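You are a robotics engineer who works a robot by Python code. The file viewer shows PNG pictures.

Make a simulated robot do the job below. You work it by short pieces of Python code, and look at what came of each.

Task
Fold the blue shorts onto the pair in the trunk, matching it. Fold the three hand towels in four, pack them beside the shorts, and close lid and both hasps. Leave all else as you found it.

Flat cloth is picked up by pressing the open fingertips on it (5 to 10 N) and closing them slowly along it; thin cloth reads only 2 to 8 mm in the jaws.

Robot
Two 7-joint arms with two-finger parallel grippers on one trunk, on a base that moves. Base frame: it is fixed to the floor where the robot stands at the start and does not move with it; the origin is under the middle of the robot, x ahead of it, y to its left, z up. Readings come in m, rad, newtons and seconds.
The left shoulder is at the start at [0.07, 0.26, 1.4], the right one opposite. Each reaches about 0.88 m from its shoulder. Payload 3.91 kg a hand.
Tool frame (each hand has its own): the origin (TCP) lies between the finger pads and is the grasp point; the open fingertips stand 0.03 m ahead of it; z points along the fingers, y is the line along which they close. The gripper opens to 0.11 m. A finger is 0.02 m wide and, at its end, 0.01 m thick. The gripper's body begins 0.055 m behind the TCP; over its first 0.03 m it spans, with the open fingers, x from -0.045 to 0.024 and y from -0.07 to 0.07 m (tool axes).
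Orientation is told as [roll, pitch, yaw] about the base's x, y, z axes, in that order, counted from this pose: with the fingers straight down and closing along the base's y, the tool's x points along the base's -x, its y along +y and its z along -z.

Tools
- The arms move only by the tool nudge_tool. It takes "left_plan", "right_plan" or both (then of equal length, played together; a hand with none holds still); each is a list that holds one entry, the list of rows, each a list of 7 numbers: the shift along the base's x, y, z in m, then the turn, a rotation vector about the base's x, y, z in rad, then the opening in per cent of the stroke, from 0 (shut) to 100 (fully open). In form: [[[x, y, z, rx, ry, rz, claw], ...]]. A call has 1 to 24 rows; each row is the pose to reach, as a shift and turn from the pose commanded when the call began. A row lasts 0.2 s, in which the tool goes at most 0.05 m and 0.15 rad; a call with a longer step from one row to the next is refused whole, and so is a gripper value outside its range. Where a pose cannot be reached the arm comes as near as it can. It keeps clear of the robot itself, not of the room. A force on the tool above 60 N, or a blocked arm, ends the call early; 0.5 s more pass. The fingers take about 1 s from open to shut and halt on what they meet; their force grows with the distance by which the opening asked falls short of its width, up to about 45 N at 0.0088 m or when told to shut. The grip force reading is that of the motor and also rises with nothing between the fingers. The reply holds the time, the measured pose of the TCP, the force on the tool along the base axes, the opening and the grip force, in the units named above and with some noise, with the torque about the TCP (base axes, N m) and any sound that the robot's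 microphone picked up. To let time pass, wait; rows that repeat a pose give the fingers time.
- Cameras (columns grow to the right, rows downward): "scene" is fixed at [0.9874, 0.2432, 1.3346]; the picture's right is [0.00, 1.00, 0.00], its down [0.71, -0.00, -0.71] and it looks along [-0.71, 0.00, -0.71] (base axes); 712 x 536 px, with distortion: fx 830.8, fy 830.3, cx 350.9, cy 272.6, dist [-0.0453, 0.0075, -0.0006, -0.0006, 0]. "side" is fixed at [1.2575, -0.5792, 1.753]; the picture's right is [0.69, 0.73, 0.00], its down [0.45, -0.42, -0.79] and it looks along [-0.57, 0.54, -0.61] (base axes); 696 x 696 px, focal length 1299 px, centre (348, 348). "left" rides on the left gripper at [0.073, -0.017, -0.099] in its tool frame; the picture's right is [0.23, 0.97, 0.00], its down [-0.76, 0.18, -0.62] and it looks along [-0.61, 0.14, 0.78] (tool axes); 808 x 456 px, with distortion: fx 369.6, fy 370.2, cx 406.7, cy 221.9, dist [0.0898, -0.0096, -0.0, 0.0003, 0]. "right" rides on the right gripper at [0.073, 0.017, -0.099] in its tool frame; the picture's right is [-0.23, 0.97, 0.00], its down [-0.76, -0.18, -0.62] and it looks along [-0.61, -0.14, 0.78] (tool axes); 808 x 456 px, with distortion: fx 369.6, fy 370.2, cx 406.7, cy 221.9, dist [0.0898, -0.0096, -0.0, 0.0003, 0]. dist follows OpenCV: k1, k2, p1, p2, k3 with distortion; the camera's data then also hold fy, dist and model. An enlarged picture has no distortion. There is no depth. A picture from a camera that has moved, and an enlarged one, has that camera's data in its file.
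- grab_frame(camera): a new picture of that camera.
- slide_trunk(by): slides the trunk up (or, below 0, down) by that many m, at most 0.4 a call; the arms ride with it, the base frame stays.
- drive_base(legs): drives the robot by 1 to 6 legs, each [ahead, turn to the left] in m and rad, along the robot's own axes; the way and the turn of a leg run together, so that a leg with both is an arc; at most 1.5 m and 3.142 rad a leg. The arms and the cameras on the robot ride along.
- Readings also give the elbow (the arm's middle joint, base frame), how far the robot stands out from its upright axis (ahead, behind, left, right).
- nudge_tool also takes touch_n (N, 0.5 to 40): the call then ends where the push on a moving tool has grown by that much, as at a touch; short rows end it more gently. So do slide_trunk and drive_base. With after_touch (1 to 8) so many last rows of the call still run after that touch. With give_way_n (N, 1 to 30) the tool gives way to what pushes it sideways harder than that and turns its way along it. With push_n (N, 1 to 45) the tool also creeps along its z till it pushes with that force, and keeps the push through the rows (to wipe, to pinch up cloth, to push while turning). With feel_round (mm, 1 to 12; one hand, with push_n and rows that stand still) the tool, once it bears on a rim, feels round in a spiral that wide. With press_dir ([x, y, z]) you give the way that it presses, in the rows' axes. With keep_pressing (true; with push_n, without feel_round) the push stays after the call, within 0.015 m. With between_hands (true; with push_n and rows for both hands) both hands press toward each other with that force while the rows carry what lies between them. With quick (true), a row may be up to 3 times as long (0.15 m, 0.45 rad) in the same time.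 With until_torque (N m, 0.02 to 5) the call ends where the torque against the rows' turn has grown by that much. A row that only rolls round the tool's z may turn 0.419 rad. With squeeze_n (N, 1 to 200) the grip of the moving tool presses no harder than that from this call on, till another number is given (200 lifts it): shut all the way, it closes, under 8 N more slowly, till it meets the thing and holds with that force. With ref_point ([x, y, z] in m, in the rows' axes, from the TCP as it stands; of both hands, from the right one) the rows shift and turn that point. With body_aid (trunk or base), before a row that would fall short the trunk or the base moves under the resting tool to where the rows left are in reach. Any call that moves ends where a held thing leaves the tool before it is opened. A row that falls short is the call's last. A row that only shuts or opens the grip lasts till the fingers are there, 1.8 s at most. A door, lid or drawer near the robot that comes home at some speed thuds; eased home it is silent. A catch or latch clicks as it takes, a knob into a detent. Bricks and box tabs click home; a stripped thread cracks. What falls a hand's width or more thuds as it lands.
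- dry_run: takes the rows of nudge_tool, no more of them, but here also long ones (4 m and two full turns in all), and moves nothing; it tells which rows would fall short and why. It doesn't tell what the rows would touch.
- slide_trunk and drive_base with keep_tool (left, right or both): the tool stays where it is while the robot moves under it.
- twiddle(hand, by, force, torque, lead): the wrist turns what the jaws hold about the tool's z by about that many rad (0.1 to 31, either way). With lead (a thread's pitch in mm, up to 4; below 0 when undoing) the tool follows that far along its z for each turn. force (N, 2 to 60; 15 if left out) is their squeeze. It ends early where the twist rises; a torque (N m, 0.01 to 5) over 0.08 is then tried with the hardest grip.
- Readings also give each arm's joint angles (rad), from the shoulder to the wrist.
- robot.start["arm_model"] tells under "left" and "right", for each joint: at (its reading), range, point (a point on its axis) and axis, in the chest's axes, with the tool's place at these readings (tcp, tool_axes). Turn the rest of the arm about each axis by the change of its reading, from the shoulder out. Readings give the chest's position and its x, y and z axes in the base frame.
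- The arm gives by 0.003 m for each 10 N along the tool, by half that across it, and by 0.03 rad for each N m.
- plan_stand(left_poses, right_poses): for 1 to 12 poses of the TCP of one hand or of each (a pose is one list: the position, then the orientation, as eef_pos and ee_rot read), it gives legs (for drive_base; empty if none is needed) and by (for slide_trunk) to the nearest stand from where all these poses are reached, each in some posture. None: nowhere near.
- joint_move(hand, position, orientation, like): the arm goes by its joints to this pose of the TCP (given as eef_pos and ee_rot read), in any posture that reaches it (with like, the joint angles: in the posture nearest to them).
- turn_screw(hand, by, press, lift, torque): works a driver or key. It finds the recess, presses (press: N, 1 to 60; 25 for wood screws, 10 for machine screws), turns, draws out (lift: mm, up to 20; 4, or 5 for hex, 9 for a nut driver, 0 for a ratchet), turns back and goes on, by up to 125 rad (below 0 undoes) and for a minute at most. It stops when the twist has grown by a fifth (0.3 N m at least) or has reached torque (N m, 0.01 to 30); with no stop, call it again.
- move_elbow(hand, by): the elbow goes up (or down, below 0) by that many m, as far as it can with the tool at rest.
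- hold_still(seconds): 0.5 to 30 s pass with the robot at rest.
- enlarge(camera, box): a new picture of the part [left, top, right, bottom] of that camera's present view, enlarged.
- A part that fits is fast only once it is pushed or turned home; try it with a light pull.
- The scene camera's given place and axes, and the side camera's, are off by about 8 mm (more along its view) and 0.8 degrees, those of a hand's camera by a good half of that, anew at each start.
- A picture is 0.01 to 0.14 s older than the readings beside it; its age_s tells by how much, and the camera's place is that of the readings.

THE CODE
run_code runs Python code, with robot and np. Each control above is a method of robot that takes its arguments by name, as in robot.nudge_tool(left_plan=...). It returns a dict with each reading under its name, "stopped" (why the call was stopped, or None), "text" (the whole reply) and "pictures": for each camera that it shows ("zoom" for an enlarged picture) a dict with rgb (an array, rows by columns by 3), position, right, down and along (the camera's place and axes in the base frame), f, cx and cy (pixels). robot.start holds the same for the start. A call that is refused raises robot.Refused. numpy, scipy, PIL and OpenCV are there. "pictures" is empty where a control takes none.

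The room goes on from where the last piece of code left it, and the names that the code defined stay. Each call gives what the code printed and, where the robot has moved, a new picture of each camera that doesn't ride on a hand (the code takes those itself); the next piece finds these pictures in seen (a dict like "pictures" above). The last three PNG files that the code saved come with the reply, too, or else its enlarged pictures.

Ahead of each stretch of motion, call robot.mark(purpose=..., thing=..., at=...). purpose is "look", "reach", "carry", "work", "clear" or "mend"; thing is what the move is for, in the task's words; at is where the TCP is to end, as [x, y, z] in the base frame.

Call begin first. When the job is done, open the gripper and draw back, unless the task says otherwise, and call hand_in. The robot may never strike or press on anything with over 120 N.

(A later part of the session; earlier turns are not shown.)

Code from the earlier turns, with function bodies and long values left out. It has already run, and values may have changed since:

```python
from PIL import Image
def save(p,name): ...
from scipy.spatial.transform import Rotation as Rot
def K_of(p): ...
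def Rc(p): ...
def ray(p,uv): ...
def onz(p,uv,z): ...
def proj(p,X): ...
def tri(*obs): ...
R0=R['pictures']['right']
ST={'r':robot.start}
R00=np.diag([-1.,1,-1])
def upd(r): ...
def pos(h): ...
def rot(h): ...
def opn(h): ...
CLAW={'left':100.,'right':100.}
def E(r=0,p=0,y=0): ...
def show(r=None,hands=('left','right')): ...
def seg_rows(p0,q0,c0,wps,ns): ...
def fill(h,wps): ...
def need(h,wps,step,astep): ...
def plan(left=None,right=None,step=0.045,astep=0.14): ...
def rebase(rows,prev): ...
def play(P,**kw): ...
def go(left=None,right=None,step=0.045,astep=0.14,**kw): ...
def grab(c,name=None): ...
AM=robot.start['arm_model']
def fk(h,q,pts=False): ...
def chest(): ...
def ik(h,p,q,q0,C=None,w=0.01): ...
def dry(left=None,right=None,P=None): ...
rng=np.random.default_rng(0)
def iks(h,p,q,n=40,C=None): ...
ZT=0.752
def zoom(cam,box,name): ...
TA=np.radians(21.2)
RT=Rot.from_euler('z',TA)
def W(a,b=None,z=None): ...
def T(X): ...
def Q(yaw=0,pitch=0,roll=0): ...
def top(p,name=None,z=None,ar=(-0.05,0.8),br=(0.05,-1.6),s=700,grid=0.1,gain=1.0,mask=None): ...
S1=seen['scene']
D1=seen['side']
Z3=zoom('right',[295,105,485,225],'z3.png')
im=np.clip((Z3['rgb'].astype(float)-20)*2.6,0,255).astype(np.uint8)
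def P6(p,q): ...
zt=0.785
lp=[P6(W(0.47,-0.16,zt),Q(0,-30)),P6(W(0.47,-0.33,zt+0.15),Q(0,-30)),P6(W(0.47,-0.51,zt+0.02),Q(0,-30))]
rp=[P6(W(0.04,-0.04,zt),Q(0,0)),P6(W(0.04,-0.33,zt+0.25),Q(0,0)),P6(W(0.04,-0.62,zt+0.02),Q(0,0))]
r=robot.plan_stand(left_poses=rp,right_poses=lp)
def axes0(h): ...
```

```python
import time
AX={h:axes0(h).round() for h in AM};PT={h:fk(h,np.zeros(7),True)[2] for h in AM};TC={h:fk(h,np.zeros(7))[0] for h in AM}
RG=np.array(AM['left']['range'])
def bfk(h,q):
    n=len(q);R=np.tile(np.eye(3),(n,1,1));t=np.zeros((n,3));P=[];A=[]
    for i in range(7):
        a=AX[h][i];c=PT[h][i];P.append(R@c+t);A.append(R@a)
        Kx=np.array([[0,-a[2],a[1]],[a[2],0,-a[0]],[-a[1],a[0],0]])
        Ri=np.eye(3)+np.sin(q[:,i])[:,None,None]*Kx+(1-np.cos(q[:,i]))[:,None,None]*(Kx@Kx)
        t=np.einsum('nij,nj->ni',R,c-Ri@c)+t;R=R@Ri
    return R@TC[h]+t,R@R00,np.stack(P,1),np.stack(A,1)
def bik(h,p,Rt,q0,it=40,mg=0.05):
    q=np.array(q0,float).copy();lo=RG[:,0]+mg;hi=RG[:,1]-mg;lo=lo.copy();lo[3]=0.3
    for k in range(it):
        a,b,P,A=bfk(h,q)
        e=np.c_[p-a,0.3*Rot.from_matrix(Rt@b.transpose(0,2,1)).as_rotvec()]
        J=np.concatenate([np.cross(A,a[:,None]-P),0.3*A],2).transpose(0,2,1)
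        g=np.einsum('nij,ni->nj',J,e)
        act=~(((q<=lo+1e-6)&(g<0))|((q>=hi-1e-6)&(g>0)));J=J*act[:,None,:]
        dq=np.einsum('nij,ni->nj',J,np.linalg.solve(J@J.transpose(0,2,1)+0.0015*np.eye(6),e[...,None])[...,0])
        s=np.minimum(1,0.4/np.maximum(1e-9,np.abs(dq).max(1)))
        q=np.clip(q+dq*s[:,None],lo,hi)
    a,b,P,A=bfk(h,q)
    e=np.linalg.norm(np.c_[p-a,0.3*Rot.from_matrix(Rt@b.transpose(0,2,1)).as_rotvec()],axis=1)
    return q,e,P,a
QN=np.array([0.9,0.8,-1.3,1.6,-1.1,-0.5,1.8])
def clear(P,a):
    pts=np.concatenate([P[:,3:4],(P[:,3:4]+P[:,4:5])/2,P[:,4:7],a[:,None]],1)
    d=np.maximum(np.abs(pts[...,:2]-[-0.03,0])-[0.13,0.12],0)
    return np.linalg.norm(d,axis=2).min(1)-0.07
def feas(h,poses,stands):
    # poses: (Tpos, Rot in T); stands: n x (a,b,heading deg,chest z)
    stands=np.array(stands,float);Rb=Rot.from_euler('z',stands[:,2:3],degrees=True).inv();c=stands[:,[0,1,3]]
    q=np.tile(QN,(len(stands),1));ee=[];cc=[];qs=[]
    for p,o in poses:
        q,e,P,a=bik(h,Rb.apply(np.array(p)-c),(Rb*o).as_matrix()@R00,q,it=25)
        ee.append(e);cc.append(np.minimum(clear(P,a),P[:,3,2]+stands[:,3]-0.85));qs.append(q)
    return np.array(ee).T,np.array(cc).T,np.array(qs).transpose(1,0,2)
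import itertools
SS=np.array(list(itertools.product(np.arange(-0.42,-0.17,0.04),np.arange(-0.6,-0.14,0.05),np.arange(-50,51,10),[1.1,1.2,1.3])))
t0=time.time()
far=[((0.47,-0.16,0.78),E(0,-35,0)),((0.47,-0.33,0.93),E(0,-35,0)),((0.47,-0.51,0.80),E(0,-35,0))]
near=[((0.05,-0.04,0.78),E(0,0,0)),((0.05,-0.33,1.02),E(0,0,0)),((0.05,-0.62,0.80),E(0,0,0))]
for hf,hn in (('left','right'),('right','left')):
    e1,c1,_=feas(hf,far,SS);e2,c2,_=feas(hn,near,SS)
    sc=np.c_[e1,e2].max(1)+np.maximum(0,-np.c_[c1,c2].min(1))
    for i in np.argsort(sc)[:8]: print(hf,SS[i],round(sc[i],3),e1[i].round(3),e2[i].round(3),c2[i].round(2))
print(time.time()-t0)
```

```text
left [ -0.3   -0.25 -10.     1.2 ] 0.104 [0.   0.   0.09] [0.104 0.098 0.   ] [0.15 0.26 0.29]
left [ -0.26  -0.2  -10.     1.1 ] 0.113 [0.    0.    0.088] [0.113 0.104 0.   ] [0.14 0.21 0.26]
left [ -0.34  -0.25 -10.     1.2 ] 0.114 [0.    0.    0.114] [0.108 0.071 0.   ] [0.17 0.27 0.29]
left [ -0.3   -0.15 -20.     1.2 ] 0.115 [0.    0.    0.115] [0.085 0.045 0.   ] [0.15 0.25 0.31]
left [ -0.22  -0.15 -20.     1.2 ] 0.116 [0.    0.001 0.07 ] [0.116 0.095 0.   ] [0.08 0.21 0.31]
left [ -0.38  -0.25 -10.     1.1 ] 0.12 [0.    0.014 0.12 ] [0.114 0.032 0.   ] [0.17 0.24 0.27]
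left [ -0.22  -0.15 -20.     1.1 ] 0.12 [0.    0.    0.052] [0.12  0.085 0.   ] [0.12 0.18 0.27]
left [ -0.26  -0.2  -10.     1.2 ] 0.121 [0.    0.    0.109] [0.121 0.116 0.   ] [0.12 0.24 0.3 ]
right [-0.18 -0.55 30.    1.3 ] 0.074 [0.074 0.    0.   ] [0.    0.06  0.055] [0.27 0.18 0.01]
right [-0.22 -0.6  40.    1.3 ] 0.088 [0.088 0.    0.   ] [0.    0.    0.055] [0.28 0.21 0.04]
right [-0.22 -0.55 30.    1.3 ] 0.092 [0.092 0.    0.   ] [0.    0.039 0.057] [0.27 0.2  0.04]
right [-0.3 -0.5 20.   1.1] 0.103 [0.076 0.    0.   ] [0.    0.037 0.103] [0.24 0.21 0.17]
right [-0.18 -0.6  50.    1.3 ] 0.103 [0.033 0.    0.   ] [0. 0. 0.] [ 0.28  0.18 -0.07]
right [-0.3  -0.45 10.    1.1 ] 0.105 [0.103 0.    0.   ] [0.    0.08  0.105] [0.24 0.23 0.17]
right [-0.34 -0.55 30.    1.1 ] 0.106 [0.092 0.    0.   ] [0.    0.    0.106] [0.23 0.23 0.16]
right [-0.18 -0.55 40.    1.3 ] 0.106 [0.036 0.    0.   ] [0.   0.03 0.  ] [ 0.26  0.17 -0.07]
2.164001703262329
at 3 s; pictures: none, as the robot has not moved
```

```python
def best_or(h,p,ors,S):
    out=[]
    for o in ors:
        e,c,q=feas(h,[(p,E(*o))]*2,S);out.append(e[:,1]+np.maximum(0,-c[:,1]))
    return np.array(out).T
SS=np.array(list(itertools.product([-0.36,-0.32,-0.28,-0.24],[-0.28,-0.33,-0.38],np.arange(-50,31,10),[1.15,1.22,1.3,1.38])))
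tests={'Lstart':('left',(0.475,-0.155,0.78),[(0,-30,0),(0,-40,0)]),
'Rstart':('right',(0.045,-0.035,0.78),[(0,0,0),(0,-20,0),(0,20,0)]),
'Lmid':('left',(0.475,-0.33,0.89),[(10,-35,0)]),
'Rmid':('right',(0.045,-0.33,0.96),[(10,0,0),(15,-20,0),(25,0,0)]),
'Lend':('left',(0.475,-0.52,0.79),[(25,-35,0),(15,-40,0)]),
'Rend':('right',(0.045,-0.64,0.79),[(30,0,0),(30,-20,0)])}
res={k:best_or(h,p,o,SS) for k,(h,p,o) in tests.items()}
m={k:v.min(1) for k,v in res.items()}
A=np.max([m[k] for k in ('Lstart','Rstart','Lmid','Rmid')],0);B=np.max([m[k] for k in ('Lend','Rend','Lmid','Rmid')],0)
for nm,sc in (('A',A),('B',B),('AB',np.maximum(A,B))):
    for i in np.argsort(sc)[:10]: print(nm,SS[i],round(sc[i],3),{k:res[k][i].round(2).tolist() for k in res})
```

```text
A [-0.24 -0.33 10.    1.3 ] 0.041 {'Lstart': [0.01, 0.0], 'Rstart': [0.06, 0.04, 0.08], 'Lmid': [0.03], 'Rmid': [0.13, 0.02, 0.06], 'Lend': [0.21, 0.18], 'Rend': [0.0, 0.0]}
A [-0.24 -0.28  0.    1.38] 0.043 {'Lstart': [0.11, 0.02], 'Rstart': [0.06, 0.04, 0.1], 'Lmid': [0.03], 'Rmid': [0.07, 0.05, 0.02], 'Lend': [0.22, 0.19], 'Rend': [0.0, 0.0]}
A [-0.28 -0.28  0.    1.3 ] 0.048 {'Lstart': [0.01, 0.0], 'Rstart': [0.07, 0.03, 0.09], 'Lmid': [0.03], 'Rmid': [0.09, 0.07, 0.05], 'Lend': [0.21, 0.18], 'Rend': [0.0, 0.0]}
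A [-0.24 -0.28  0.    1.3 ] 0.051 {'Lstart': [0.0, 0.0], 'Rstart': [0.08, 0.03, 0.09], 'Lmid': [0.0], 'Rmid': [0.11, 0.07, 0.05], 'Lend': [0.19, 0.16], 'Rend': [0.0, 0.0]}
A [-0.24 -0.28 10.    1.3 ] 0.056 {'Lstart': [0.08, 0.01], 'Rstart': [0.04, 0.0, 0.04], 'Lmid': [0.06], 'Rmid': [0.11, 0.08, 0.05], 'Lend': [0.24, 0.21], 'Rend': [0.0, 0.0]}
A [ -0.24  -0.28 -10.     1.3 ] 0.059 {'Lstart': [0.0, 0.0], 'Rstart': [0.12, 0.06, 0.14], 'Lmid': [0.0], 'Rmid': [0.09, 0.07, 0.05], 'Lend': [0.14, 0.11], 'Rend': [0.0, 0.0]}
A [ -0.28  -0.28 -10.     1.3 ] 0.066 {'Lstart': [0.0, 0.0], 'Rstart': [0.12, 0.07, 0.15], 'Lmid': [0.0], 'Rmid': [0.07, 0.06, 0.03], 'Lend': [0.16, 0.14], 'Rend': [0.0, 0.0]}
A [-0.32 -0.28  0.    1.22] 0.068 {'Lstart': [0.01, 0.0], 'Rstart': [0.08, 0.04, 0.09], 'Lmid': [0.04], 'Rmid': [0.1, 0.1, 0.07], 'Lend': [0.21, 0.18], 'Rend': [0.0, 0.0]}
A [ -0.28  -0.28 -10.     1.22] 0.068 {'Lstart': [0.0, 0.0], 'Rstart': [0.14, 0.07, 0.14], 'Lmid': [0.0], 'Rmid': [0.1, 0.1, 0.07], 'Lend': [0.13, 0.11], 'Rend': [0.0, 0.0]}
A [ -0.24  -0.28 -10.     1.38] 0.073 {'Lstart': [0.0, 0.0], 'Rstart': [0.11, 0.07, 0.15], 'Lmid': [0.0], 'Rmid': [0.05, 0.03, 0.0], 'Lend': [0.17, 0.15], 'Rend': [0.0, 0.0]}
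B [ -0.28  -0.33 -40.     1.3 ] 0.002 {'Lstart': [0.0, 0.0], 'Rstart': [0.26, 0.24, 0.3], 'Lmid': [0.0], 'Rmid': [0.05, 0.02, 0.0], 'Lend': [0.02, 0.0], 'Rend': [0.0, 0.0]}
B [ -0.28  -0.38 -30.     1.3 ] 0.003 {'Lstart': [0.0, 0.0], 'Rstart': [0.28, 0.26, 0.32], 'Lmid': [0.0], 'Rmid': [0.09, 0.07, 0.0], 'Lend': [0.11, 0.0], 'Rend': [0.0, 0.0]}
B [ -0.32  -0.38 -30.     1.22] 0.006 {'Lstart': [0.0, 0.0], 'Rstart': [0.31, 0.25, 0.33], 'Lmid': [0.0], 'Rmid': [0.06, 0.07, 0.01], 'Lend': [0.02, 0.0], 'Rend': [0.0, 0.0]}
B [ -0.24  -0.33 -50.     1.38] 0.008 {'Lstart': [0.0, 0.0], 'Rstart': [0.25, 0.23, 0.29], 'Lmid': [0.0], 'Rmid': [0.06, 0.01, 0.02], 'Lend': [0.01, 0.0], 'Rend': [0.0, 0.0]}
B [ -0.32  -0.28 -40.     1.22] 0.008 {'Lstart': [0.0, 0.0], 'Rstart': [0.26, 0.22, 0.31], 'Lmid': [0.0], 'Rmid': [0.03, 0.0, 0.0], 'Lend': [0.14, 0.01], 'Rend': [0.0, 0.0]}
B [ -0.24  -0.28 -50.     1.38] 0.009 {'Lstart': [0.0, 0.0], 'Rstart': [0.22, 0.2, 0.26], 'Lmid': [0.0], 'Rmid': [0.09, 0.0, 0.0], 'Lend': [0.13, 0.01], 'Rend': [0.0, 0.0]}
B [ -0.24  -0.33 -30.     1.3 ] 0.01 {'Lstart': [0.0, 0.0], 'Rstart': [0.23, 0.21, 0.27], 'Lmid': [0.0], 'Rmid': [0.08, 0.04, 0.01], 'Lend': [0.13, 0.01], 'Rend': [0.0, 0.0]}
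B [ -0.36  -0.28 -40.     1.15] 0.01 {'Lstart': [0.0, 0.0], 'Rstart': [0.3, 0.22, 0.32], 'Lmid': [0.0], 'Rmid': [0.04, 0.0, 0.0], 'Lend': [0.04, 0.01], 'Rend': [0.0, 0.0]}
B [ -0.24  -0.33 -40.     1.3 ] 0.011 {'Lstart': [0.0, 0.0], 'Rstart': [0.24, 0.22, 0.28], 'Lmid': [0.01], 'Rmid': [0.09, 0.05, 0.0], 'Lend': [0.0, 0.0], 'Rend': [0.0, 0.0]}
B [ -0.32  -0.28 -40.     1.15] 0.012 {'Lstart': [0.0, 0.0], 'Rstart': [0.27, 0.21, 0.31], 'Lmid': [0.01], 'Rmid': [0.02, 0.01, 0.0], 'Lend': [0.01, 0.0], 'Rend': [0.0, 0.0]}
AB [ -0.24  -0.28 -10.     1.22] 0.086 {'Lstart': [0.0, 0.0], 'Rstart': [0.15, 0.06, 0.13], 'Lmid': [0.0], 'Rmid': [0.12, 0.1, 0.09], 'Lend': [0.12, 0.08], 'Rend': [0.0, 0.0]}
AB [ -0.24  -0.33 -10.     1.3 ] 0.103 {'Lstart': [0.0, 0.0], 'Rstart': [0.15, 0.1, 0.18], 'Lmid': [0.0], 'Rmid': [0.1, 0.09, 0.05], 'Lend': [0.11, 0.08], 'Rend': [0.0, 0.0]}
AB [ -0.28  -0.28 -10.     1.22] 0.108 {'Lstart': [0.0, 0.0], 'Rstart': [0.14, 0.07, 0.14], 'Lmid': [0.0], 'Rmid': [0.1, 0.1, 0.07], 'Lend': [0.13, 0.11], 'Rend': [0.0, 0.0]}
AB [ -0.28  -0.33 -10.     1.3 ] 0.109 {'Lstart': [0.0, 0.0], 'Rstart': [0.14, 0.11, 0.19], 'Lmid': [0.0], 'Rmid': [0.14, 0.07, 0.04], 'Lend': [0.13, 0.1], 'Rend': [0.0, 0.0]}
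AB [ -0.24  -0.33 -10.     1.22] 0.11 {'Lstart': [0.0, 0.0], 'Rstart': [0.17, 0.11, 0.17], 'Lmid': [0.0], 'Rmid': [0.13, 0.13, 0.09], 'Lend': [0.08, 0.05], 'Rend': [0.0, 0.0]}
AB [ -0.24  -0.28 -20.     1.22] 0.11 {'Lstart': [0.0, 0.0], 'Rstart': [0.17, 0.11, 0.2], 'Lmid': [0.0], 'Rmid': [0.09, 0.1, 0.06], 'Lend': [0.07, 0.04], 'Rend': [0.0, 0.0]}
AB [ -0.28  -0.33 -10.     1.22] 0.111 {'Lstart': [0.0, 0.0], 'Rstart': [0.18, 0.11, 0.18], 'Lmid': [0.0], 'Rmid': [0.1, 0.11, 0.07], 'Lend': [0.1, 0.07], 'Rend': [0.0, 0.0]}
AB [ -0.32  -0.28 -10.     1.15] 0.111 {'Lstart': [0.0, 0.0], 'Rstart': [0.14, 0.09, 0.14], 'Lmid': [0.0], 'Rmid': [0.09, 0.1, 0.07], 'Lend': [0.14, 0.11], 'Rend': [0.0, 0.0]}
AB [-0.24 -0.33  0.    1.22] 0.114 {'Lstart': [0.0, 0.0], 'Rstart': [0.14, 0.08, 0.13], 'Lmid': [0.0], 'Rmid': [0.15, 0.13, 0.11], 'Lend': [0.13, 0.1], 'Rend': [0.0, 0.0]}
AB [ -0.24  -0.28 -10.     1.15] 0.114 {'Lstart': [0.0, 0.0], 'Rstart': [0.17, 0.09, 0.17], 'Lmid': [0.0], 'Rmid': [0.14, 0.12, 0.11], 'Lend': [0.1, 0.07], 'Rend': [0.0, 0.0]}
at 3 s; pictures: none, as the robot has not moved
```

```python
def bik(h,p,Rt,q0,it=40,mg=0.05,free7=False):
    q=np.array(q0,float).copy();lo=RG[:,0]+mg;hi=RG[:,1]-mg;lo[3]=0.3
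    if free7: lo[6]=-9;hi[6]=9
    for k in range(it):
        a,b,P,A=bfk(h,q)
        e=np.c_[p-a,0.3*Rot.from_matrix(Rt@b.transpose(0,2,1)).as_rotvec()]
        J0=np.concatenate([np.cross(A,a[:,None]-P),0.3*A],2).transpose(0,2,1)
        act=np.ones(q.shape,bool)
        for _ in range(3):
            J=J0*act[:,None,:]
            dq=np.einsum('nij,ni->nj',J,np.linalg.solve(J@J.transpose(0,2,1)+0.002*np.eye(6),e[...,None])[...,0])
            act&=~(((q<=lo+1e-6)&(dq<0))|((q>=hi-1e-6)&(dq>0)))
        s=np.minimum(1,0.3/np.maximum(1e-9,np.abs(dq).max(1)))
        q=np.clip(q+dq*s[:,None],lo,hi)
    a,b,P,A=bfk(h,q)
    e=np.linalg.norm(np.c_[p-a,0.3*Rot.from_matrix(Rt@b.transpose(0,2,1)).as_rotvec()],axis=1)
    return q,e,P,a
def feas(h,poses,stands,free7=True,q0=None):
    stands=np.array(stands,float).reshape(-1,4);Rb=Rot.from_euler('z',stands[:,2:3],degrees=True).inv();c=stands[:,[0,1,3]]
    q=np.tile(QN if q0 is None else q0,(len(stands),1));ee=[];cc=[];qs=[]
    for p,o in poses:
        q,e,P,a=bik(h,Rb.apply(np.array(p)-c),(Rb*o).as_matrix()@R00,q,it=25,free7=free7)
        ee.append(e);cc.append(np.minimum(clear(P,a),P[:,3,2]+stands[:,3]-0.85));qs.append(q)
    return np.array(ee).T,np.array(cc).T,np.array(qs).transpose(1,0,2)
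res={k:best_or(h,p,o,SS) for k,(h,p,o) in tests.items()}
m={k:v.min(1) for k,v in res.items()}
A=np.max([m[k] for k in ('Lstart','Rstart','Lmid','Rmid')],0);B=np.max([m[k] for k in ('Lend','Rend','Lmid','Rmid')],0)
for nm,sc in (('A',A),('B',B),('AB',np.maximum(A,B))):
    for i in np.argsort(sc)[:8]: print(nm,SS[i],round(sc[i],3),{k:res[k][i].round(2).tolist() for k in res})
for k,(h,p,o) in tests.items(): print(k,feas(h,[(p,E(*o[0]))]*2,[-0.28,-0.33,0,1.3])[2][0,1])
```

```text
A [-0.24 -0.28  0.    1.3 ] 0.031 {'Lstart': [0.0, 0.0], 'Rstart': [0.08, 0.03, 0.09], 'Lmid': [0.02], 'Rmid': [0.0, 0.02, 0.0], 'Lend': [0.19, 0.16], 'Rend': [0.0, 0.0]}
A [-0.24 -0.28  0.    1.22] 0.034 {'Lstart': [0.0, 0.0], 'Rstart': [0.09, 0.03, 0.09], 'Lmid': [0.0], 'Rmid': [0.01, 0.06, 0.03], 'Lend': [0.17, 0.14], 'Rend': [0.0, 0.0]}
A [-0.28 -0.28  0.    1.3 ] 0.034 {'Lstart': [0.01, 0.0], 'Rstart': [0.07, 0.03, 0.09], 'Lmid': [0.03], 'Rmid': [0.0, 0.0, 0.0], 'Lend': [0.21, 0.18], 'Rend': [0.0, 0.0]}
A [-0.24 -0.33 10.    1.3 ] 0.041 {'Lstart': [0.01, 0.0], 'Rstart': [0.06, 0.04, 0.08], 'Lmid': [0.03], 'Rmid': [0.0, 0.02, 0.01], 'Lend': [0.2, 0.18], 'Rend': [0.0, 0.0]}
A [-0.24 -0.33 10.    1.22] 0.042 {'Lstart': [0.0, 0.0], 'Rstart': [0.08, 0.04, 0.07], 'Lmid': [0.01], 'Rmid': [0.01, 0.06, 0.05], 'Lend': [0.19, 0.16], 'Rend': [0.0, 0.0]}
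A [-0.24 -0.28  0.    1.38] 0.043 {'Lstart': [0.02, 0.02], 'Rstart': [0.06, 0.04, 0.1], 'Lmid': [0.03], 'Rmid': [0.0, 0.0, 0.0], 'Lend': [0.21, 0.19], 'Rend': [0.0, 0.0]}
A [-0.24 -0.28 10.    1.22] 0.045 {'Lstart': [0.0, 0.0], 'Rstart': [0.05, 0.0, 0.04], 'Lmid': [0.04], 'Rmid': [0.04, 0.09, 0.07], 'Lend': [0.22, 0.19], 'Rend': [0.0, 0.0]}
A [-0.24 -0.28 10.    1.15] 0.05 {'Lstart': [0.0, 0.0], 'Rstart': [0.05, 0.09, 0.03], 'Lmid': [0.05], 'Rmid': [0.05, 0.1, 0.08], 'Lend': [0.21, 0.18], 'Rend': [0.0, 0.0]}
B [ -0.24  -0.33 -30.     1.22] 0.0 {'Lstart': [0.0, 0.0], 'Rstart': [0.24, 0.21, 0.25], 'Lmid': [0.0], 'Rmid': [0.01, 0.01, 0.0], 'Lend': [0.0, 0.0], 'Rend': [0.0, 0.0]}
B [ -0.24  -0.28 -40.     1.15] 0.0 {'Lstart': [0.0, 0.0], 'Rstart': [0.23, 0.21, 0.26], 'Lmid': [0.0], 'Rmid': [0.0, 0.0, 0.0], 'Lend': [0.0, 0.0], 'Rend': [0.0, 0.0]}
B [ -0.24  -0.28 -40.     1.22] 0.0 {'Lstart': [0.0, 0.0], 'Rstart': [0.21, 0.2, 0.31], 'Lmid': [0.0], 'Rmid': [0.01, 0.0, 0.0], 'Lend': [0.0, 0.0], 'Rend': [0.0, 0.0]}
B [ -0.24  -0.33 -30.     1.15] 0.0 {'Lstart': [0.0, 0.0], 'Rstart': [0.25, 0.23, 0.26], 'Lmid': [0.0], 'Rmid': [0.0, 0.01, 0.0], 'Lend': [0.0, 0.0], 'Rend': [0.0, 0.0]}
B [ -0.24  -0.38 -20.     1.15] 0.0 {'Lstart': [0.0, 0.0], 'Rstart': [0.27, 0.22, 0.26], 'Lmid': [0.0], 'Rmid': [0.0, 0.02, 0.0], 'Lend': [0.0, 0.0], 'Rend': [0.0, 0.0]}
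B [ -0.28  -0.28 -40.     1.15] 0.0 {'Lstart': [0.0, 0.0], 'Rstart': [0.25, 0.22, 0.27], 'Lmid': [0.0], 'Rmid': [0.01, 0.0, 0.0], 'Lend': [0.0, 0.0], 'Rend': [0.0, 0.0]}
B [ -0.28  -0.33 -30.     1.15] 0.0 {'Lstart': [0.0, 0.0], 'Rstart': [0.29, 0.21, 0.27], 'Lmid': [0.0], 'Rmid': [0.0, 0.0, 0.0], 'Lend': [0.0, 0.0], 'Rend': [0.0, 0.0]}
B [ -0.24  -0.28 -50.     1.3 ] 0.0 {'Lstart': [0.0, 0.0], 'Rstart': [0.21, 0.19, 0.25], 'Lmid': [0.0], 'Rmid': [0.05, 0.01, 0.0], 'Lend': [0.0, 0.0], 'Rend': [0.0, 0.0]}
AB [ -0.28  -0.28 -20.     1.3 ] 0.094 {'Lstart': [0.0, 0.0], 'Rstart': [0.16, 0.09, 0.18], 'Lmid': [0.0], 'Rmid': [0.0, 0.0, 0.0], 'Lend': [0.12, 0.09], 'Rend': [0.0, 0.0]}
AB [ -0.28  -0.28 -20.     1.22] 0.097 {'Lstart': [0.0, 0.0], 'Rstart': [0.17, 0.1, 0.18], 'Lmid': [0.0], 'Rmid': [0.0, 0.0, 0.0], 'Lend': [0.09, 0.06], 'Rend': [0.0, 0.0]}
AB [-0.24 -0.33  0.    1.15] 0.098 {'Lstart': [0.0, 0.0], 'Rstart': [0.13, 0.1, 0.12], 'Lmid': [0.0], 'Rmid': [0.0, 0.04, 0.01], 'Lend': [0.12, 0.09], 'Rend': [0.0, 0.0]}
AB [ -0.28  -0.28 -10.     1.15] 0.101 {'Lstart': [0.0, 0.0], 'Rstart': [0.14, 0.1, 0.14], 'Lmid': [0.0], 'Rmid': [0.0, 0.01, 0.0], 'Lend': [0.13, 0.1], 'Rend': [0.0, 0.0]}
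AB [ -0.24  -0.33 -10.     1.3 ] 0.101 {'Lstart': [0.0, 0.0], 'Rstart': [0.16, 0.1, 0.17], 'Lmid': [0.0], 'Rmid': [0.0, 0.0, 0.0], 'Lend': [0.11, 0.08], 'Rend': [0.0, 0.0]}
AB [-0.24 -0.33  0.    1.22] 0.102 {'Lstart': [0.0, 0.0], 'Rstart': [0.12, 0.08, 0.12], 'Lmid': [0.0], 'Rmid': [0.0, 0.03, 0.01], 'Lend': [0.13, 0.1], 'Rend': [0.0, 0.0]}
AB [ -0.24  -0.28 -10.     1.15] 0.103 {'Lstart': [0.0, 0.0], 'Rstart': [0.14, 0.1, 0.13], 'Lmid': [0.0], 'Rmid': [0.0, 0.04, 0.0], 'Lend': [0.13, 0.1], 'Rend': [0.0, 0.0]}
AB [ -0.24  -0.33 -10.     1.22] 0.105 {'Lstart': [0.0, 0.0], 'Rstart': [0.17, 0.1, 0.17], 'Lmid': [0.0], 'Rmid': [0.0, 0.0, 0.0], 'Lend': [0.09, 0.06], 'Rend': [0.0, 0.0]}
Lstart [ 0.9227 -0.0335 -0.5372  0.3    -0.2143 -0.646   0.6436]
Rstart [ 0.2731 -0.3514 -1.1314  1.2174 -0.3123 -1.4428  1.4817]
Lmid [ 1.0539 -0.3318 -0.8416  0.3    -0.0212 -0.9595  0.8914]
Rmid [ 1.3912  0.0467 -1.6853  2.1652 -1.4156 -0.3067  3.6594]
Lend [ 0.8769 -0.3514 -1.215   0.5602  0.0472 -1.1396  1.1784]
Rend [ 0.4801  1.0951 -1.1822  1.8738 -0.8048 -0.1184  2.0025]
at 3 s; pictures: none, as the robot has not moved
```

```python
def O(yaw=0,tilt=0,tdir=None):
    # table-frame hand: yaw about vertical, then fingers leaned by tilt toward direction tdir (deg from +a toward +b)
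    tdir=yaw if tdir is None else tdir
    ax=np.array([np.sin(np.radians(tdir)),-np.cos(np.radians(tdir)),0])
    return Rot.from_rotvec(ax*np.radians(tilt))*E(0,0,yaw)
def best_or(h,p,ors,S):
    out=[]
    for o in ors:
        e,c,q=feas(h,[(p,O(*o))]*2,S);out.append(e[:,1]+np.maximum(0,-c[:,1]))
    return np.array(out).T
SS=np.array(list(itertools.product([-0.34,-0.30,-0.26,-0.22],[-0.2,-0.24,-0.28,-0.32],np.arange(-50,11,5),[1.22,1.3])))
tests={'Lstart':('left',(0.475,-0.155,0.78),[(-15,30),(-15,20)]),
'Rstart':('right',(0.045,-0.045,0.78),[(30,20),(40,30),(40,40)]),
'Lmid':('left',(0.46,-0.31,0.89),[(0,35,-15),(0,30,0)]),
'Rmid':('right',(0.07,-0.30,0.97),[(0,0),(0,20,90),(0,30,45)]),
'Lend':('left',(0.475,-0.52,0.79),[(15,35,0),(15,40,20)]),
'Rend':('right',(0.045,-0.63,0.79),[(-30,25,90)])}
res={k:best_or(h,p,o,SS) for k,(h,p,o) in tests.items()}
m={k:v.min(1) for k,v in res.items()}
A=np.max([m[k] for k in ('Lstart','Rstart','Lmid','Rmid')],0);B=np.max([m[k] for k in ('Lend','Rend','Lmid','Rmid')],0)
for a in np.unique(SS[:,0]):
  for b in np.unique(SS[:,1]):
    for z in np.unique(SS[:,3]):
        k=(SS[:,0]==a)&(SS[:,1]==b)&(SS[:,3]==z)
        print(a,b,z,'A',SS[k][A[k]<0.004,2],'B',SS[k][B[k]<0.004,2],round(np.maximum(A,B)[k].min(),3))
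```

```text
-0.34 -0.32 1.22 A [] B [] 0.066
-0.34 -0.32 1.3 A [] B [] 0.084
-0.34 -0.28 1.22 A [-10.] B [-40.] 0.053
-0.34 -0.28 1.3 A [] B [] 0.07
-0.34 -0.24 1.22 A [-20. -15.] B [-45.] 0.049
-0.34 -0.24 1.3 A [] B [] 0.067
-0.34 -0.2 1.22 A [-25. -20. -15. -10.] B [-50.] 0.039
-0.34 -0.2 1.3 A [-25.] B [] 0.071
-0.3 -0.32 1.22 A [0.] B [-30.] 0.045
-0.3 -0.32 1.3 A [] B [-35.] 0.062
-0.3 -0.28 1.22 A [-10.  -5.] B [-40. -35.] 0.036
-0.3 -0.28 1.3 A [-10.] B [-40.] 0.059
-0.3 -0.24 1.22 A [-25. -20. -15. -10.  -5.   0.] B [-45. -40.] 0.03
-0.3 -0.24 1.3 A [-20. -15.] B [-50.] 0.062
-0.3 -0.2 1.22 A [-35. -30. -25. -20. -15. -10.  -5.] B [-50. -45.] 0.035
-0.3 -0.2 1.3 A [-35. -30. -25. -20. -15.] B [] 0.047
-0.26 -0.32 1.22 A [0. 5.] B [-30. -25. -20.] 0.04
-0.26 -0.32 1.3 A [0.] B [-35. -30.] 0.053
-0.26 -0.28 1.22 A [-15. -10.  -5.   0.   5.] B [-40. -35. -30. -25.] 0.034
-0.26 -0.28 1.3 A [-10.  -5.   0.] B [-45. -40. -35.] 0.054
-0.26 -0.24 1.22 A [-25. -20. -15. -10.  -5.   0.   5.] B [-50. -45. -40. -35.] 0.026
-0.26 -0.24 1.3 A [-20. -15. -10.  -5.] B [-50. -45. -40.] 0.044
-0.26 -0.2 1.22 A [-35. -30. -25. -20. -15. -10.  -5.   0.] B [-50. -45. -40.] 0.012
-0.26 -0.2 1.3 A [-30. -25. -20. -15. -10.  -5.] B [-50.] 0.028
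-0.22 -0.32 1.22 A [ 0.  5. 10.] B [-30. -25. -20. -15.] 0.038
-0.22 -0.32 1.3 A [0. 5.] B [-35. -30. -25.] 0.047
-0.22 -0.28 1.22 A [-10.  -5.   0.   5.] B [-40. -35. -30. -25. -20.] 0.03
-0.22 -0.28 1.3 A [-10.  -5.   0.   5.] B [-45. -40. -35. -30.] 0.05
-0.22 -0.24 1.22 A [-20. -15. -10.  -5.   0.] B [-50. -45. -40. -35. -30.] 0.018
-0.22 -0.24 1.3 A [-20. -15. -10.  -5.   0.   5.] B [-50. -45. -40. -35.] 0.037
-0.22 -0.2 1.22 A [] B [-50. -45. -40. -35.] 0.011
-0.22 -0.2 1.3 A [-25. -20. -15. -10.  -5.   0.] B [-50. -45.] 0.024
at 3 s; pictures: none, as the robot has not moved
```

```python
def stand():
    r=ST['r'];c=T(r['chest position']);ax=r['chest axes'][0]
    return np.array([c[0],c[1],np.degrees(np.arctan2(ax[1],ax[0])-TA),c[2]])
def to_now(st,p,o):
    s=stand();Rs=Rot.from_euler('z',st[2],degrees=True);Rn=Rot.from_euler('z',s[2],degrees=True)
    pl=Rs.inv().apply(np.array(p)-np.array(st)[[0,1,3]])
    return W(Rn.apply(pl)+s[[0,1,3]]),RT*Rn*Rs.inv()*o
def vdry(seq):
    # seq: list of (stand,{hand:(Tpos,Rot)}) -> one row each
    a={}
    for h in seq[0][1]:
        rows=[]
        for st,d in seq:
            p,q=to_now(st,*d[h][:2]);rows.append([float(v) for v in list(p-pos(h))+list((q*rot(h).inv()).as_rotvec())]+[50.])
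        a[h+'_plan']=[rows]
    r=robot.dry_run(**a);print(r['text']);return r
def jq(h,seq):
    q=None
    for st,d in seq:
        e,c,qs=feas(h,[d[h][:2]]*2,st,q0=q);q=qs[0,1];print(h,round(e[0,1],3),round(c[0,1],2),q.round(2))
SA=[-0.28,-0.305,-3,1.22];SB=[-0.28,-0.305,-32,1.22]
Ls=((0.48,-0.17,0.785),O(-10,30));Lm=((0.46,-0.31,0.89),O(0,33,-10));Le=((0.48,-0.515,0.79),O(10,35,10))
for fl in (0,180):
    Rs=((0.05,-0.058,0.785),O(30+fl,25,30));Rm=((0.07,-0.30,0.97),O(10+fl,15,70));Re=((0.05,-0.63,0.79),O(-25+fl,25,80))
    seq=[(SA,dict(left=Ls,right=Rs)),(SA,dict(left=Lm,right=Rm)),(SB,dict(left=Lm,right=Rm)),(SB,dict(left=Le,right=Re))]
    jq('right',seq)
jq('left',seq);print(stand())
```

```text
right 0.015 0.04 [ 0.41 -0.35 -1.38  1.42 -0.07 -1.52  0.93]
right 0.104 -0.03 [ 0.06 -0.24 -0.68  2.23 -0.   -1.96  0.46]
right 0.089 0.01 [ 0.3  -0.35 -1.19  1.92  0.51 -1.96  0.1 ]
right 0.042 0.0 [ 0.2  -0.35  0.07  1.7   0.11 -1.96 -0.19]
right 0.015 0.04 [ 0.41 -0.35 -1.38  1.42 -0.07 -1.52  4.07]
right 0.104 -0.03 [ 0.06 -0.24 -0.68  2.23 -0.   -1.96  3.6 ]
right 0.089 0.01 [ 0.3  -0.35 -1.19  1.92  0.51 -1.96  3.24]
right 0.042 0.0 [ 0.2  -0.35  0.07  1.7   0.11 -1.96  2.95]
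left 0.0 0.22 [ 1.14  0.19 -1.3   0.69 -0.77 -0.47  1.59]
left 0.0 0.26 [ 1.23  0.01 -1.15  0.82 -0.97 -0.78  1.96]
left 0.0 0.22 [ 0.98  0.74 -0.88  1.55 -1.41 -0.91  2.58]
left 0.0 0.23 [ 1.15  0.01 -1.18  0.36 -0.68 -0.9   2.1 ]
[ -0.416   -0.3211 -21.2      1.4005]
at 3 s; pictures: none, as the robot has not moved
```

```python
def sols(h,p,o,st,n=200):
    Rb=Rot.from_euler('z',st[2],degrees=True).inv();c=np.array(st)[[0,1,3]]
    q0=rng.uniform(RG[:,0],RG[:,1],(n,7));q0[:,0]=rng.uniform(0,2,n);q0[:,1]=rng.uniform(-0.3,1.5,n);q0[:,2]=rng.uniform(-2.3,0.3,n)
    q,e,P,a=bik(h,np.tile(Rb.apply(np.array(p)-c),(n,1)),np.tile((Rb*o).as_matrix()@R00,(n,1,1)),q0,it=50,free7=True)
    k=(e<1e-3)&(q[:,0]>-0.3)&(q[:,2]<0.8);q=q[k];q[:,6]=(q[:,6]+np.pi)%(2*np.pi)-np.pi
    if not k.any(): print(h,'none',round(e.min(),3));return
    i=np.argsort(q[:,2]);print(h,'hi',q[i[0]].round(2),'lo',q[i[-1]].round(2),'clr',clear(P[k],a[k])[i[[0,-1]]].round(2))
for z in (1.15,1.25):
    SA=[-0.23,-0.50,40,z];SB=[-0.34,-0.53,-8,z];print('z',z)
    Rs=((0.48,-0.17,0.785),O(5,33));Rm=((0.47,-0.33,0.90),O(0,30,10));Re=((0.48,-0.515,0.79),O(-5,35,45))
    Ls=((0.05,-0.058,0.785),O(200,0));Lm=((0.07,-0.25,0.97),O(185,0));Lm2=((0.10,-0.39,0.95),O(180,0));Le=((0.05,-0.63,0.79),O(160,15,90))
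    for p in (Rs,Rm,Re): sols('right',*p,SA)
    for p in (Ls,Lm,Lm2): sols('left',*p,SA)
    for p in (Lm2,Le): sols('left',*p,SB)
```

```text
z 1.15
right hi [ 1.54 -0.09 -2.52  0.68 -0.88  0.08 -3.07] lo [ 1.06 -0.35  0.3   0.53  1.06 -0.65 -0.39] clr [0.28 0.23]
right hi [ 2.02  0.37 -2.52  1.66 -0.87 -0.16 -2.79] lo [ 0.69  0.02  0.18  1.67 -0.78 -1.96  1.19] clr [0.33 0.21]
right hi [ 1.81  1.14 -2.52  1.86 -0.29 -0.38  2.86] lo [ 0.48 -0.09  0.75  1.85  0.38 -1.74 -0.33] clr [0.41 0.14]
left hi [ 1.86  0.15 -2.52  1.8  -0.64  0.11 -0.36] lo [ 1.42  0.39 -1.69  1.7  -1.42 -0.16 -0.62] clr [0.31 0.33]
left hi [ 2.56 -0.35 -2.51  2.05 -0.1   0.43  0.05] lo [ 1.87  0.01 -1.61  1.99 -1.42  0.26 -0.18] clr [0.11 0.2 ]
left none 0.004
left hi [ 2.35  0.29 -2.52  2.27 -0.63  0.22  0.29] lo [ 1.87  0.56 -1.72  2.26 -1.42  0.2   0.27] clr [0.24 0.24]
left hi [ 1.59 -0.35 -2.    1.46 -1.39  0.16  0.02] lo [ 1.57 -0.34 -1.97  1.46 -1.42  0.14  0.01] clr [0.23 0.23]
z 1.25
right hi [ 1.07 -0.03 -1.02  0.3  -0.43 -0.87  1.71] lo [ 0.96 -0.17 -0.37  0.3   0.43 -0.87  0.61] clr [0.26 0.23]
right hi [ 1.79  0.35 -2.52  1.54 -0.78 -0.29 -2.82] lo [ 0.67  0.13  0.11  1.41 -1.42 -1.71  1.92] clr [0.34 0.23]
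right hi [ 1.5   1.   -2.52  1.65 -0.   -0.38  2.83] lo [ 0.27  0.19  0.74  1.52 -1.23 -1.14  1.31] clr [0.41 0.18]
left hi [ 1.61  0.13 -2.52  1.6  -0.63  0.02 -0.46] lo [ 0.3  -0.21  0.1   1.6  -0.66 -1.96 -2.9 ] clr [0.32 0.06]
left hi [ 2.23 -0.35 -2.48  2.01 -0.33  0.2  -0.  ] lo [ 1.64 -0.02 -1.71  1.95 -1.42  0.02 -0.22] clr [0.19 0.22]
left none 0.01
left hi [ 2.06  0.28 -2.52  2.21 -0.67 -0.02  0.25] lo [ 1.6   0.55 -1.76  2.19 -1.42 -0.08  0.21] clr [0.26 0.26]
left none 0.003
at 3 s; pictures: none, as the robot has not moved
```

```python
def vdry(seq):
    a={}
    for h in seq[0][1]:
        rows=[]
        for st,d in seq:
            p,q=to_now(st,*d[h][:2]);rows.append([float(v) for v in list(p-pos(h))+list((q*rot(h).inv()).as_rotvec())]+[50.])
        a[h+'_plan']=[rows]
    r=robot.dry_run(**a);print(r['text']);return r
z=1.22
SA=[-0.23,-0.51,38,z];SB=[-0.33,-0.56,0,z];SM=[-0.28,-0.545,19,z]
Rs=((0.48,-0.17,0.785),O(5,33));Rm=((0.47,-0.33,0.90),O(0,30,15));Re=((0.48,-0.515,0.79),O(-5,35,50))
Ls=((0.05,-0.058,0.785),O(-155,0));Lm=((0.07,-0.25,0.97),O(-175,0));Lm2=((0.10,-0.37,0.95),O(180,8,-45));Le=((0.05,-0.63,0.79),O(160,5,90))
R_0=((0.35,-0.3,0.95),O(5,25));L_0=((0.0,0.0,0.9),O(-60,0));R_c=((0.3,-0.65,0.95),O(-5,20))
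seq=[(SA,dict(left=L_0,right=R_0)),(SA,dict(left=Ls,right=Rs)),(SA,dict(left=Lm,right=Rm)),(SA,dict(left=Lm2,right=Re)),(SM,dict(left=Lm2,right=R_c)),(SB,dict(left=Lm2,right=R_c)),(SB,dict(left=Le,right=R_c))]
_=vdry(seq)
```

```text
left hand would fall short: row 2, 3, 4, 5, 6, 7 (row 2: joint 5, 7 at its end (1 is at the shoulder); short by 0.079 m and 2.635 rad; another posture of the arm reaches the last pose; with body_aid the robot looks for a place from which the rows are in reach)
right hand would fall short: row 1, 2, 5, 6 (row 1: joint 5, 7 at its end (1 is at the shoulder); short by 0.182 m and 0.419 rad; another posture of the arm reaches the last pose; with body_aid the robot looks for a place from which the rows are in reach)
at 3 s; pictures: scene, side
```

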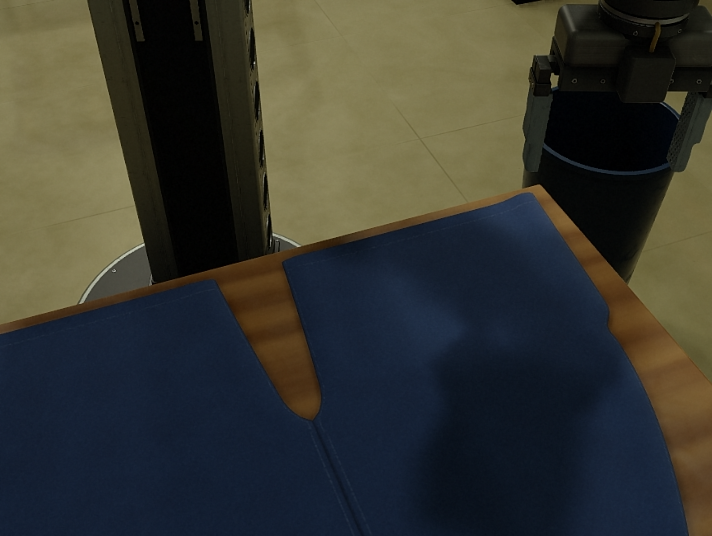

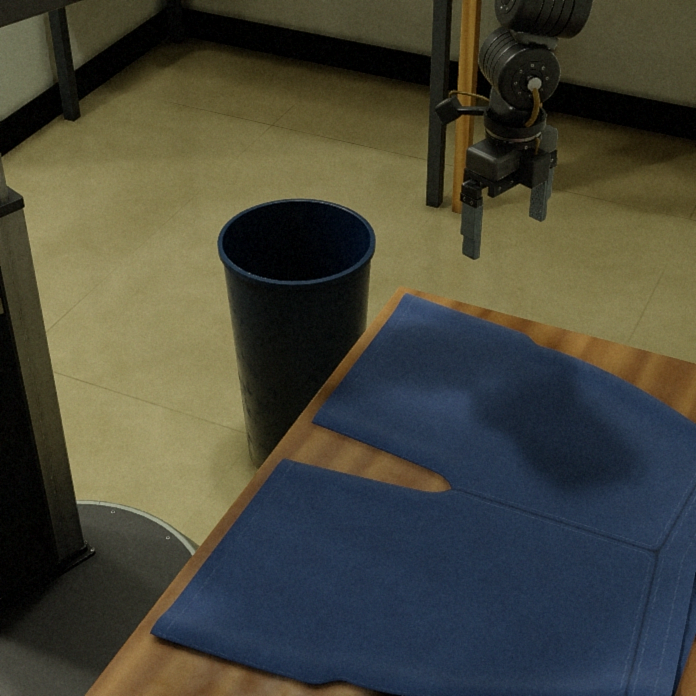

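```python
def unwrap_rows(rows):
    prev=np.zeros(3);out=[]
    for r in rows:
        v=np.array(r[3:6]);n=np.linalg.norm(v)
        if n>1e-6:
            c=[v*(n+2*np.pi*k)/n for k in (-1,0,1)];v=min(c,key=lambda x:np.linalg.norm(x-prev))
        prev=v;out.append([float(x) for x in list(r[:3])+list(v)+[r[6]]])
    return out
def vdry(seq):
    a={}
    for h in seq[0][1]:
        rows=[]
        for st,d in seq:
            p,q=to_now(st,*d[h][:2]);rows.append(list(p-pos(h))+list((q*rot(h).inv()).as_rotvec())+[50.])
        a[h+'_plan']=[unwrap_rows(rows)]
    r=robot.dry_run(**a);print(r['text']);return r
def play(P,**kw):
    n=len(next(iter(P.values())));i=0
    while i<n:
        j=min(n,i+24);a={}
        for h in P:
            rows=P[h][i:j] if i==0 else rebase(P[h][i:j],np.array(P[h][i-1]))
            a[h+'_plan']=[unwrap_rows(rows)]
        r=upd(robot.nudge_tool(**a,**kw))
        for h in P: CLAW[h]=P[h][j-1][6]
        if r['stopped']: print('STOP:',r['stopped']);break
        i=j
    return r
def dry(left=None,right=None,P=None):
    if P is None: P=plan(left,right,step=0.06,astep=0.2)
    n=len(next(iter(P.values())))
    idx=np.unique(np.linspace(0,n-1,min(n,24)).round().astype(int))
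    r=robot.dry_run(**{h+'_plan':[unwrap_rows([P[h][i] for i in idx])] for h in P});print(r['text']);return r
Rs=((0.48,-0.17,0.785),O(185,33,5));Rm=((0.47,-0.33,0.90),O(180,30,15));Re=((0.48,-0.515,0.79),O(175,35,50))
R_0=((0.38,-0.42,0.95),O(120,25,10));R_c=((0.3,-0.65,0.95),O(175,20,20))
seq=[(SA,dict(left=L_0,right=R_0)),(SA,dict(left=Ls,right=Rs)),(SA,dict(left=Lm,right=Rm)),(SA,dict(left=Lm2,right=Re)),(SM,dict(left=Lm2,right=R_c)),(SB,dict(left=Lm2,right=R_c)),(SB,dict(left=Le,right=R_c))]
_=vdry(seq)
```

```text
right hand would fall short: row 2 (row 2: joint 3 at its end (1 is at the shoulder); short by 0.023 m and 0.087 rad; another posture of the arm reaches the last pose; with body_aid the robot looks for a place from which the rows are in reach)
at 3 s; pictures: scene, side
```

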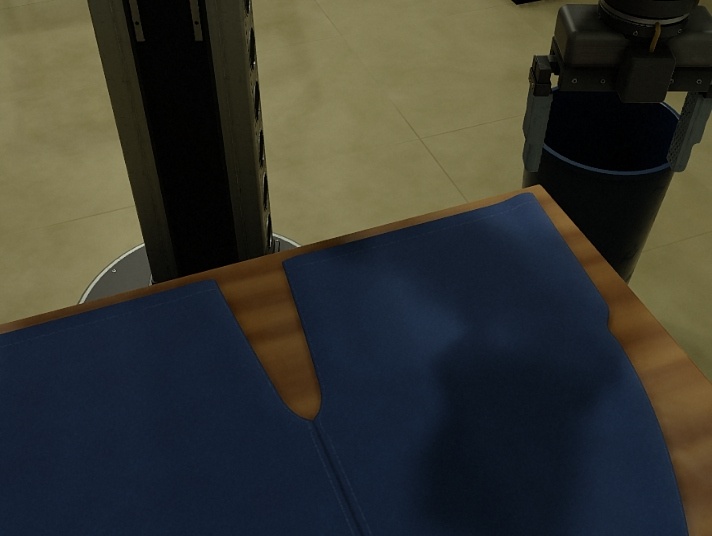

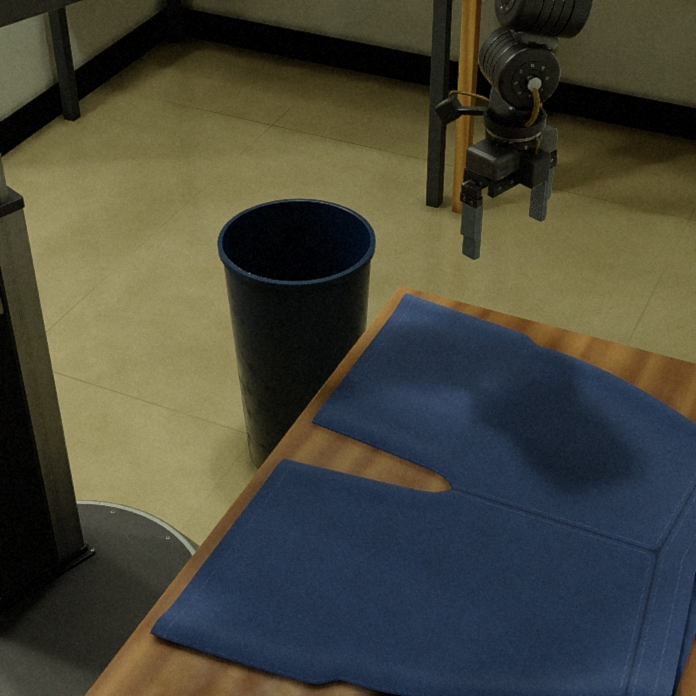

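```python
for z,SA,tl in ((1.2,[-0.22,-0.48,36],36),(1.2,[-0.23,-0.48,40],38),(1.22,[-0.22,-0.47,35],38)):
    SA=SA+[z];SB=[-0.34,-0.53,-5,z];SM=[-0.285,-0.52,16,z]
    Rs=((0.48,-0.17,0.78),O(185,tl,5));Lm2=((0.10,-0.35,0.95),O(180,8,-45))
    seq=[(SA,dict(left=L_0,right=R_0)),(SA,dict(left=Ls,right=Rs)),(SA,dict(left=Lm,right=Rm)),(SA,dict(left=Lm2,right=Re)),(SM,dict(left=Lm2,right=R_c)),(SB,dict(left=Lm2,right=R_c)),(SB,dict(left=Le,right=R_c))]
    _=vdry(seq)
```

```text
every row is in reach
every row is in reach
every row is in reach
at 3 s; pictures: scene, side
```

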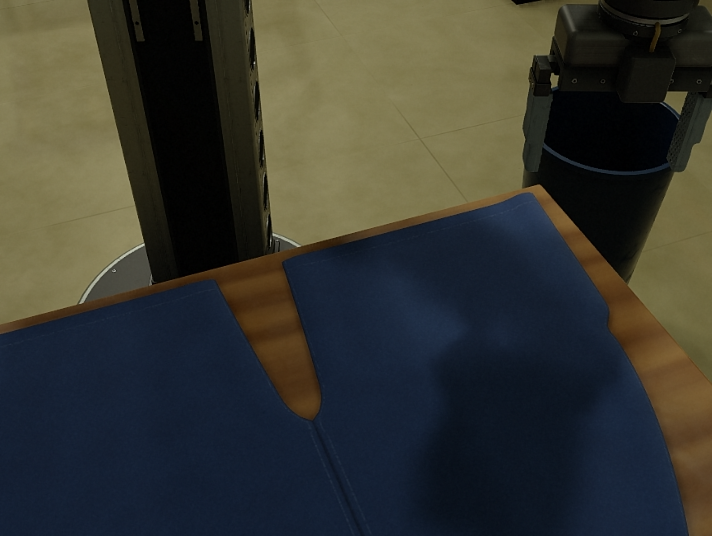

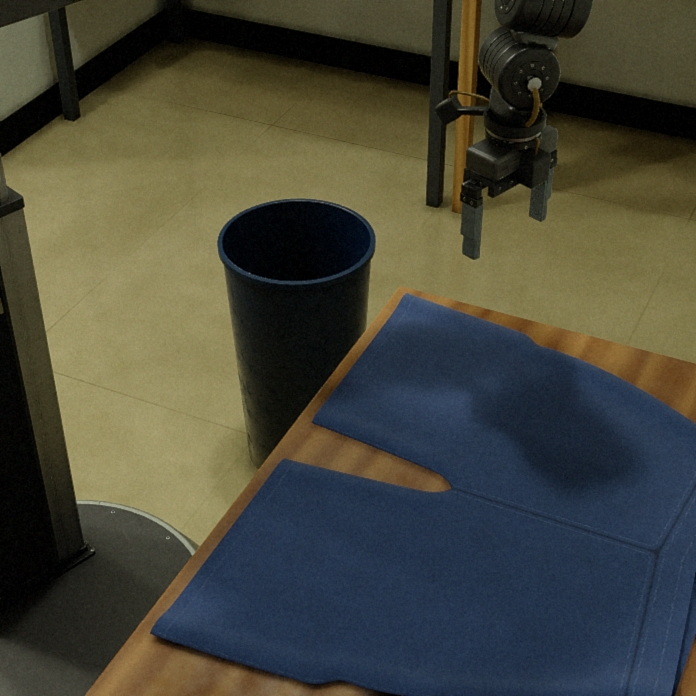

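```python
def drive(legs,**kw):
    r=upd(robot.drive_base(legs=[[float(a),float(np.radians(t))] for a,t in legs],**kw));print('drive',r['stopped'],stand());return r
def mark(purpose,thing,p): robot.mark(purpose=purpose,thing=thing,at=[float(v) for v in W(p)])
def tp(h): return T(pos(h))
def tq(h): return RT.inv()*rot(h)
def tw(wps): return None if wps is None else [((None if w[0] is None else W(w[0])),(None if len(w)<2 or w[1] is None else RT*w[1]),(w[2] if len(w)>2 else None)) for w in wps]
def tgo(left=None,right=None,**kw):
    r=go(tw(left),tw(right),**kw);tshow();return r
def tdry(left=None,right=None): return dry(tw(left),tw(right))
def tshow():
    r=ST['r'];print('t',r['clock'],'stand',stand().round(3))
    for h in ('left','right'):
        M=tq(h).as_matrix()@R00
        print(' ',h,tp(h),'z',M[:,2].round(2),'y',M[:,1].round(2),'F',RT.inv().apply(r[h+'_ft_force']).round(1),'open',r[h+'_opening'],'grip',r[h+'_finger_force'],'q',np.round(r[h+'_joint angles'],2))
mark('reach','blue shorts',(0.05,-0.058,0.87))
drive([(0,-17),(0.249,0),(0,75.2)])
tshow()
R2=grab('right','r.png')
```

```text
drive None [-0.2216 -0.4752 36.5578  1.4005]
t 9.3 stand [-0.222 -0.475 36.558  1.4  ]
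  left [-0.144   0.1525  0.9468] z [-0. -0. -1.] y [-0.6  0.8  0. ] F [ 0.4  0.4 -0.1] open 0.1102 grip 0.0 q [ 1.03  1.06 -1.45  1.64 -1.23 -0.28  2.08]
  right [ 0.3701 -0.5349  1.15  ] z [ 0.27  0.2  -0.94] y [-0.59  0.81  0.  ] F [0.1 0.1 0.2] open 0.1102 grip 0.1 q [ 1.53  1.21 -1.49  2.3  -1.44 -0.29  2.64]
at 9 s; pictures: scene, side, r.png
```

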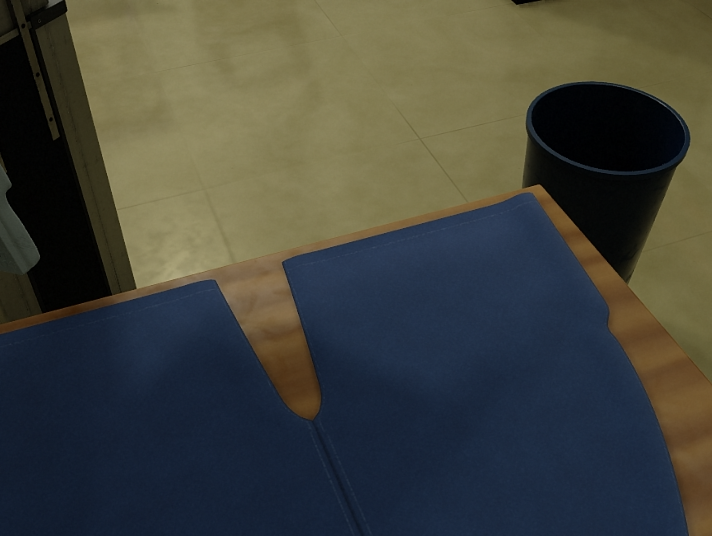

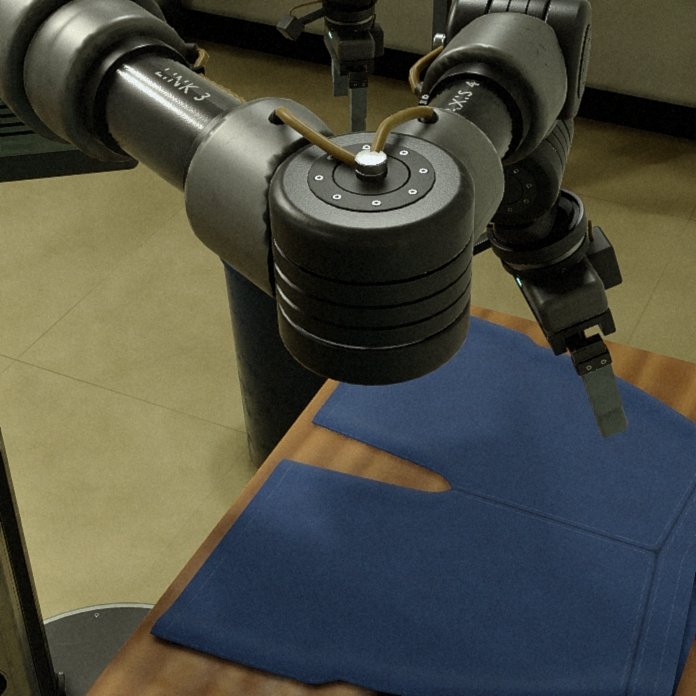

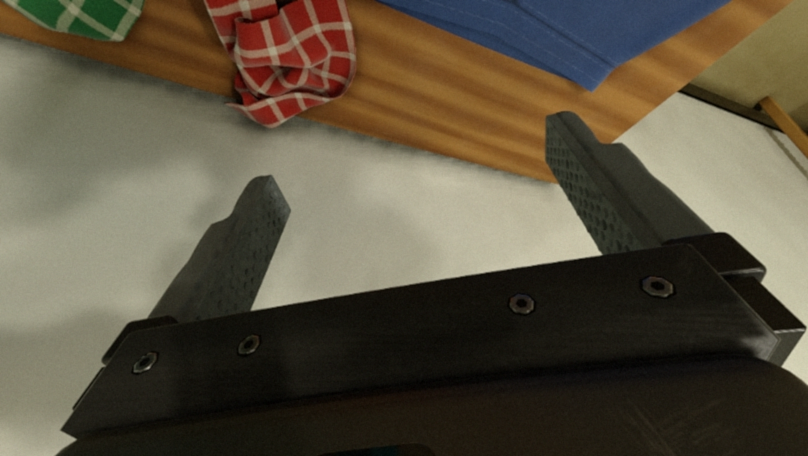

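```python
print('waist L',T(onz(R2,(592,91),ZT+0.003)),'table far',T(onz(R2,[(557,183),(300,122)],ZT)))
r=upd(robot.slide_trunk(by=-0.2,keep_tool='left'));print(r['stopped']);tshow()
Lw=[((-0.03,0.05,0.92),O(-60,0),70),((0.05,-0.058,0.87),O(-155,0),45)]
Rw=[((0.40,-0.40,0.94),O(115,25,20),80),((0.45,-0.19,0.88),O(185,36,5),60)]
_=tdry(Lw,Rw)
```

```text
waist L [ 0.5052 -0.1254  0.755 ] table far [[ 0.7083 -0.0007  0.752 ]
 [ 0.7202 -0.5332  0.752 ]]
None
t 12.7 stand [-0.222 -0.475 36.504  1.203]
  left [-0.1435  0.1527  0.9471] z [-0. -0. -1.] y [-0.59  0.8  -0.  ] F [ 0.   0.3 -0.1] open 0.1102 grip 0.2 q [ 1.81  1.16 -1.87  1.95 -1.47  0.06  2.35]
  right [ 0.3699 -0.5352  0.951 ] z [ 0.27  0.2  -0.94] y [-0.59  0.81  0.  ] F [ 0.1 -0.1  0.1] open 0.1102 grip 0.1 q [ 1.51  1.21 -1.48  2.3  -1.45 -0.3   2.64]
every row is in reach
at 13 s; pictures: scene, side
```

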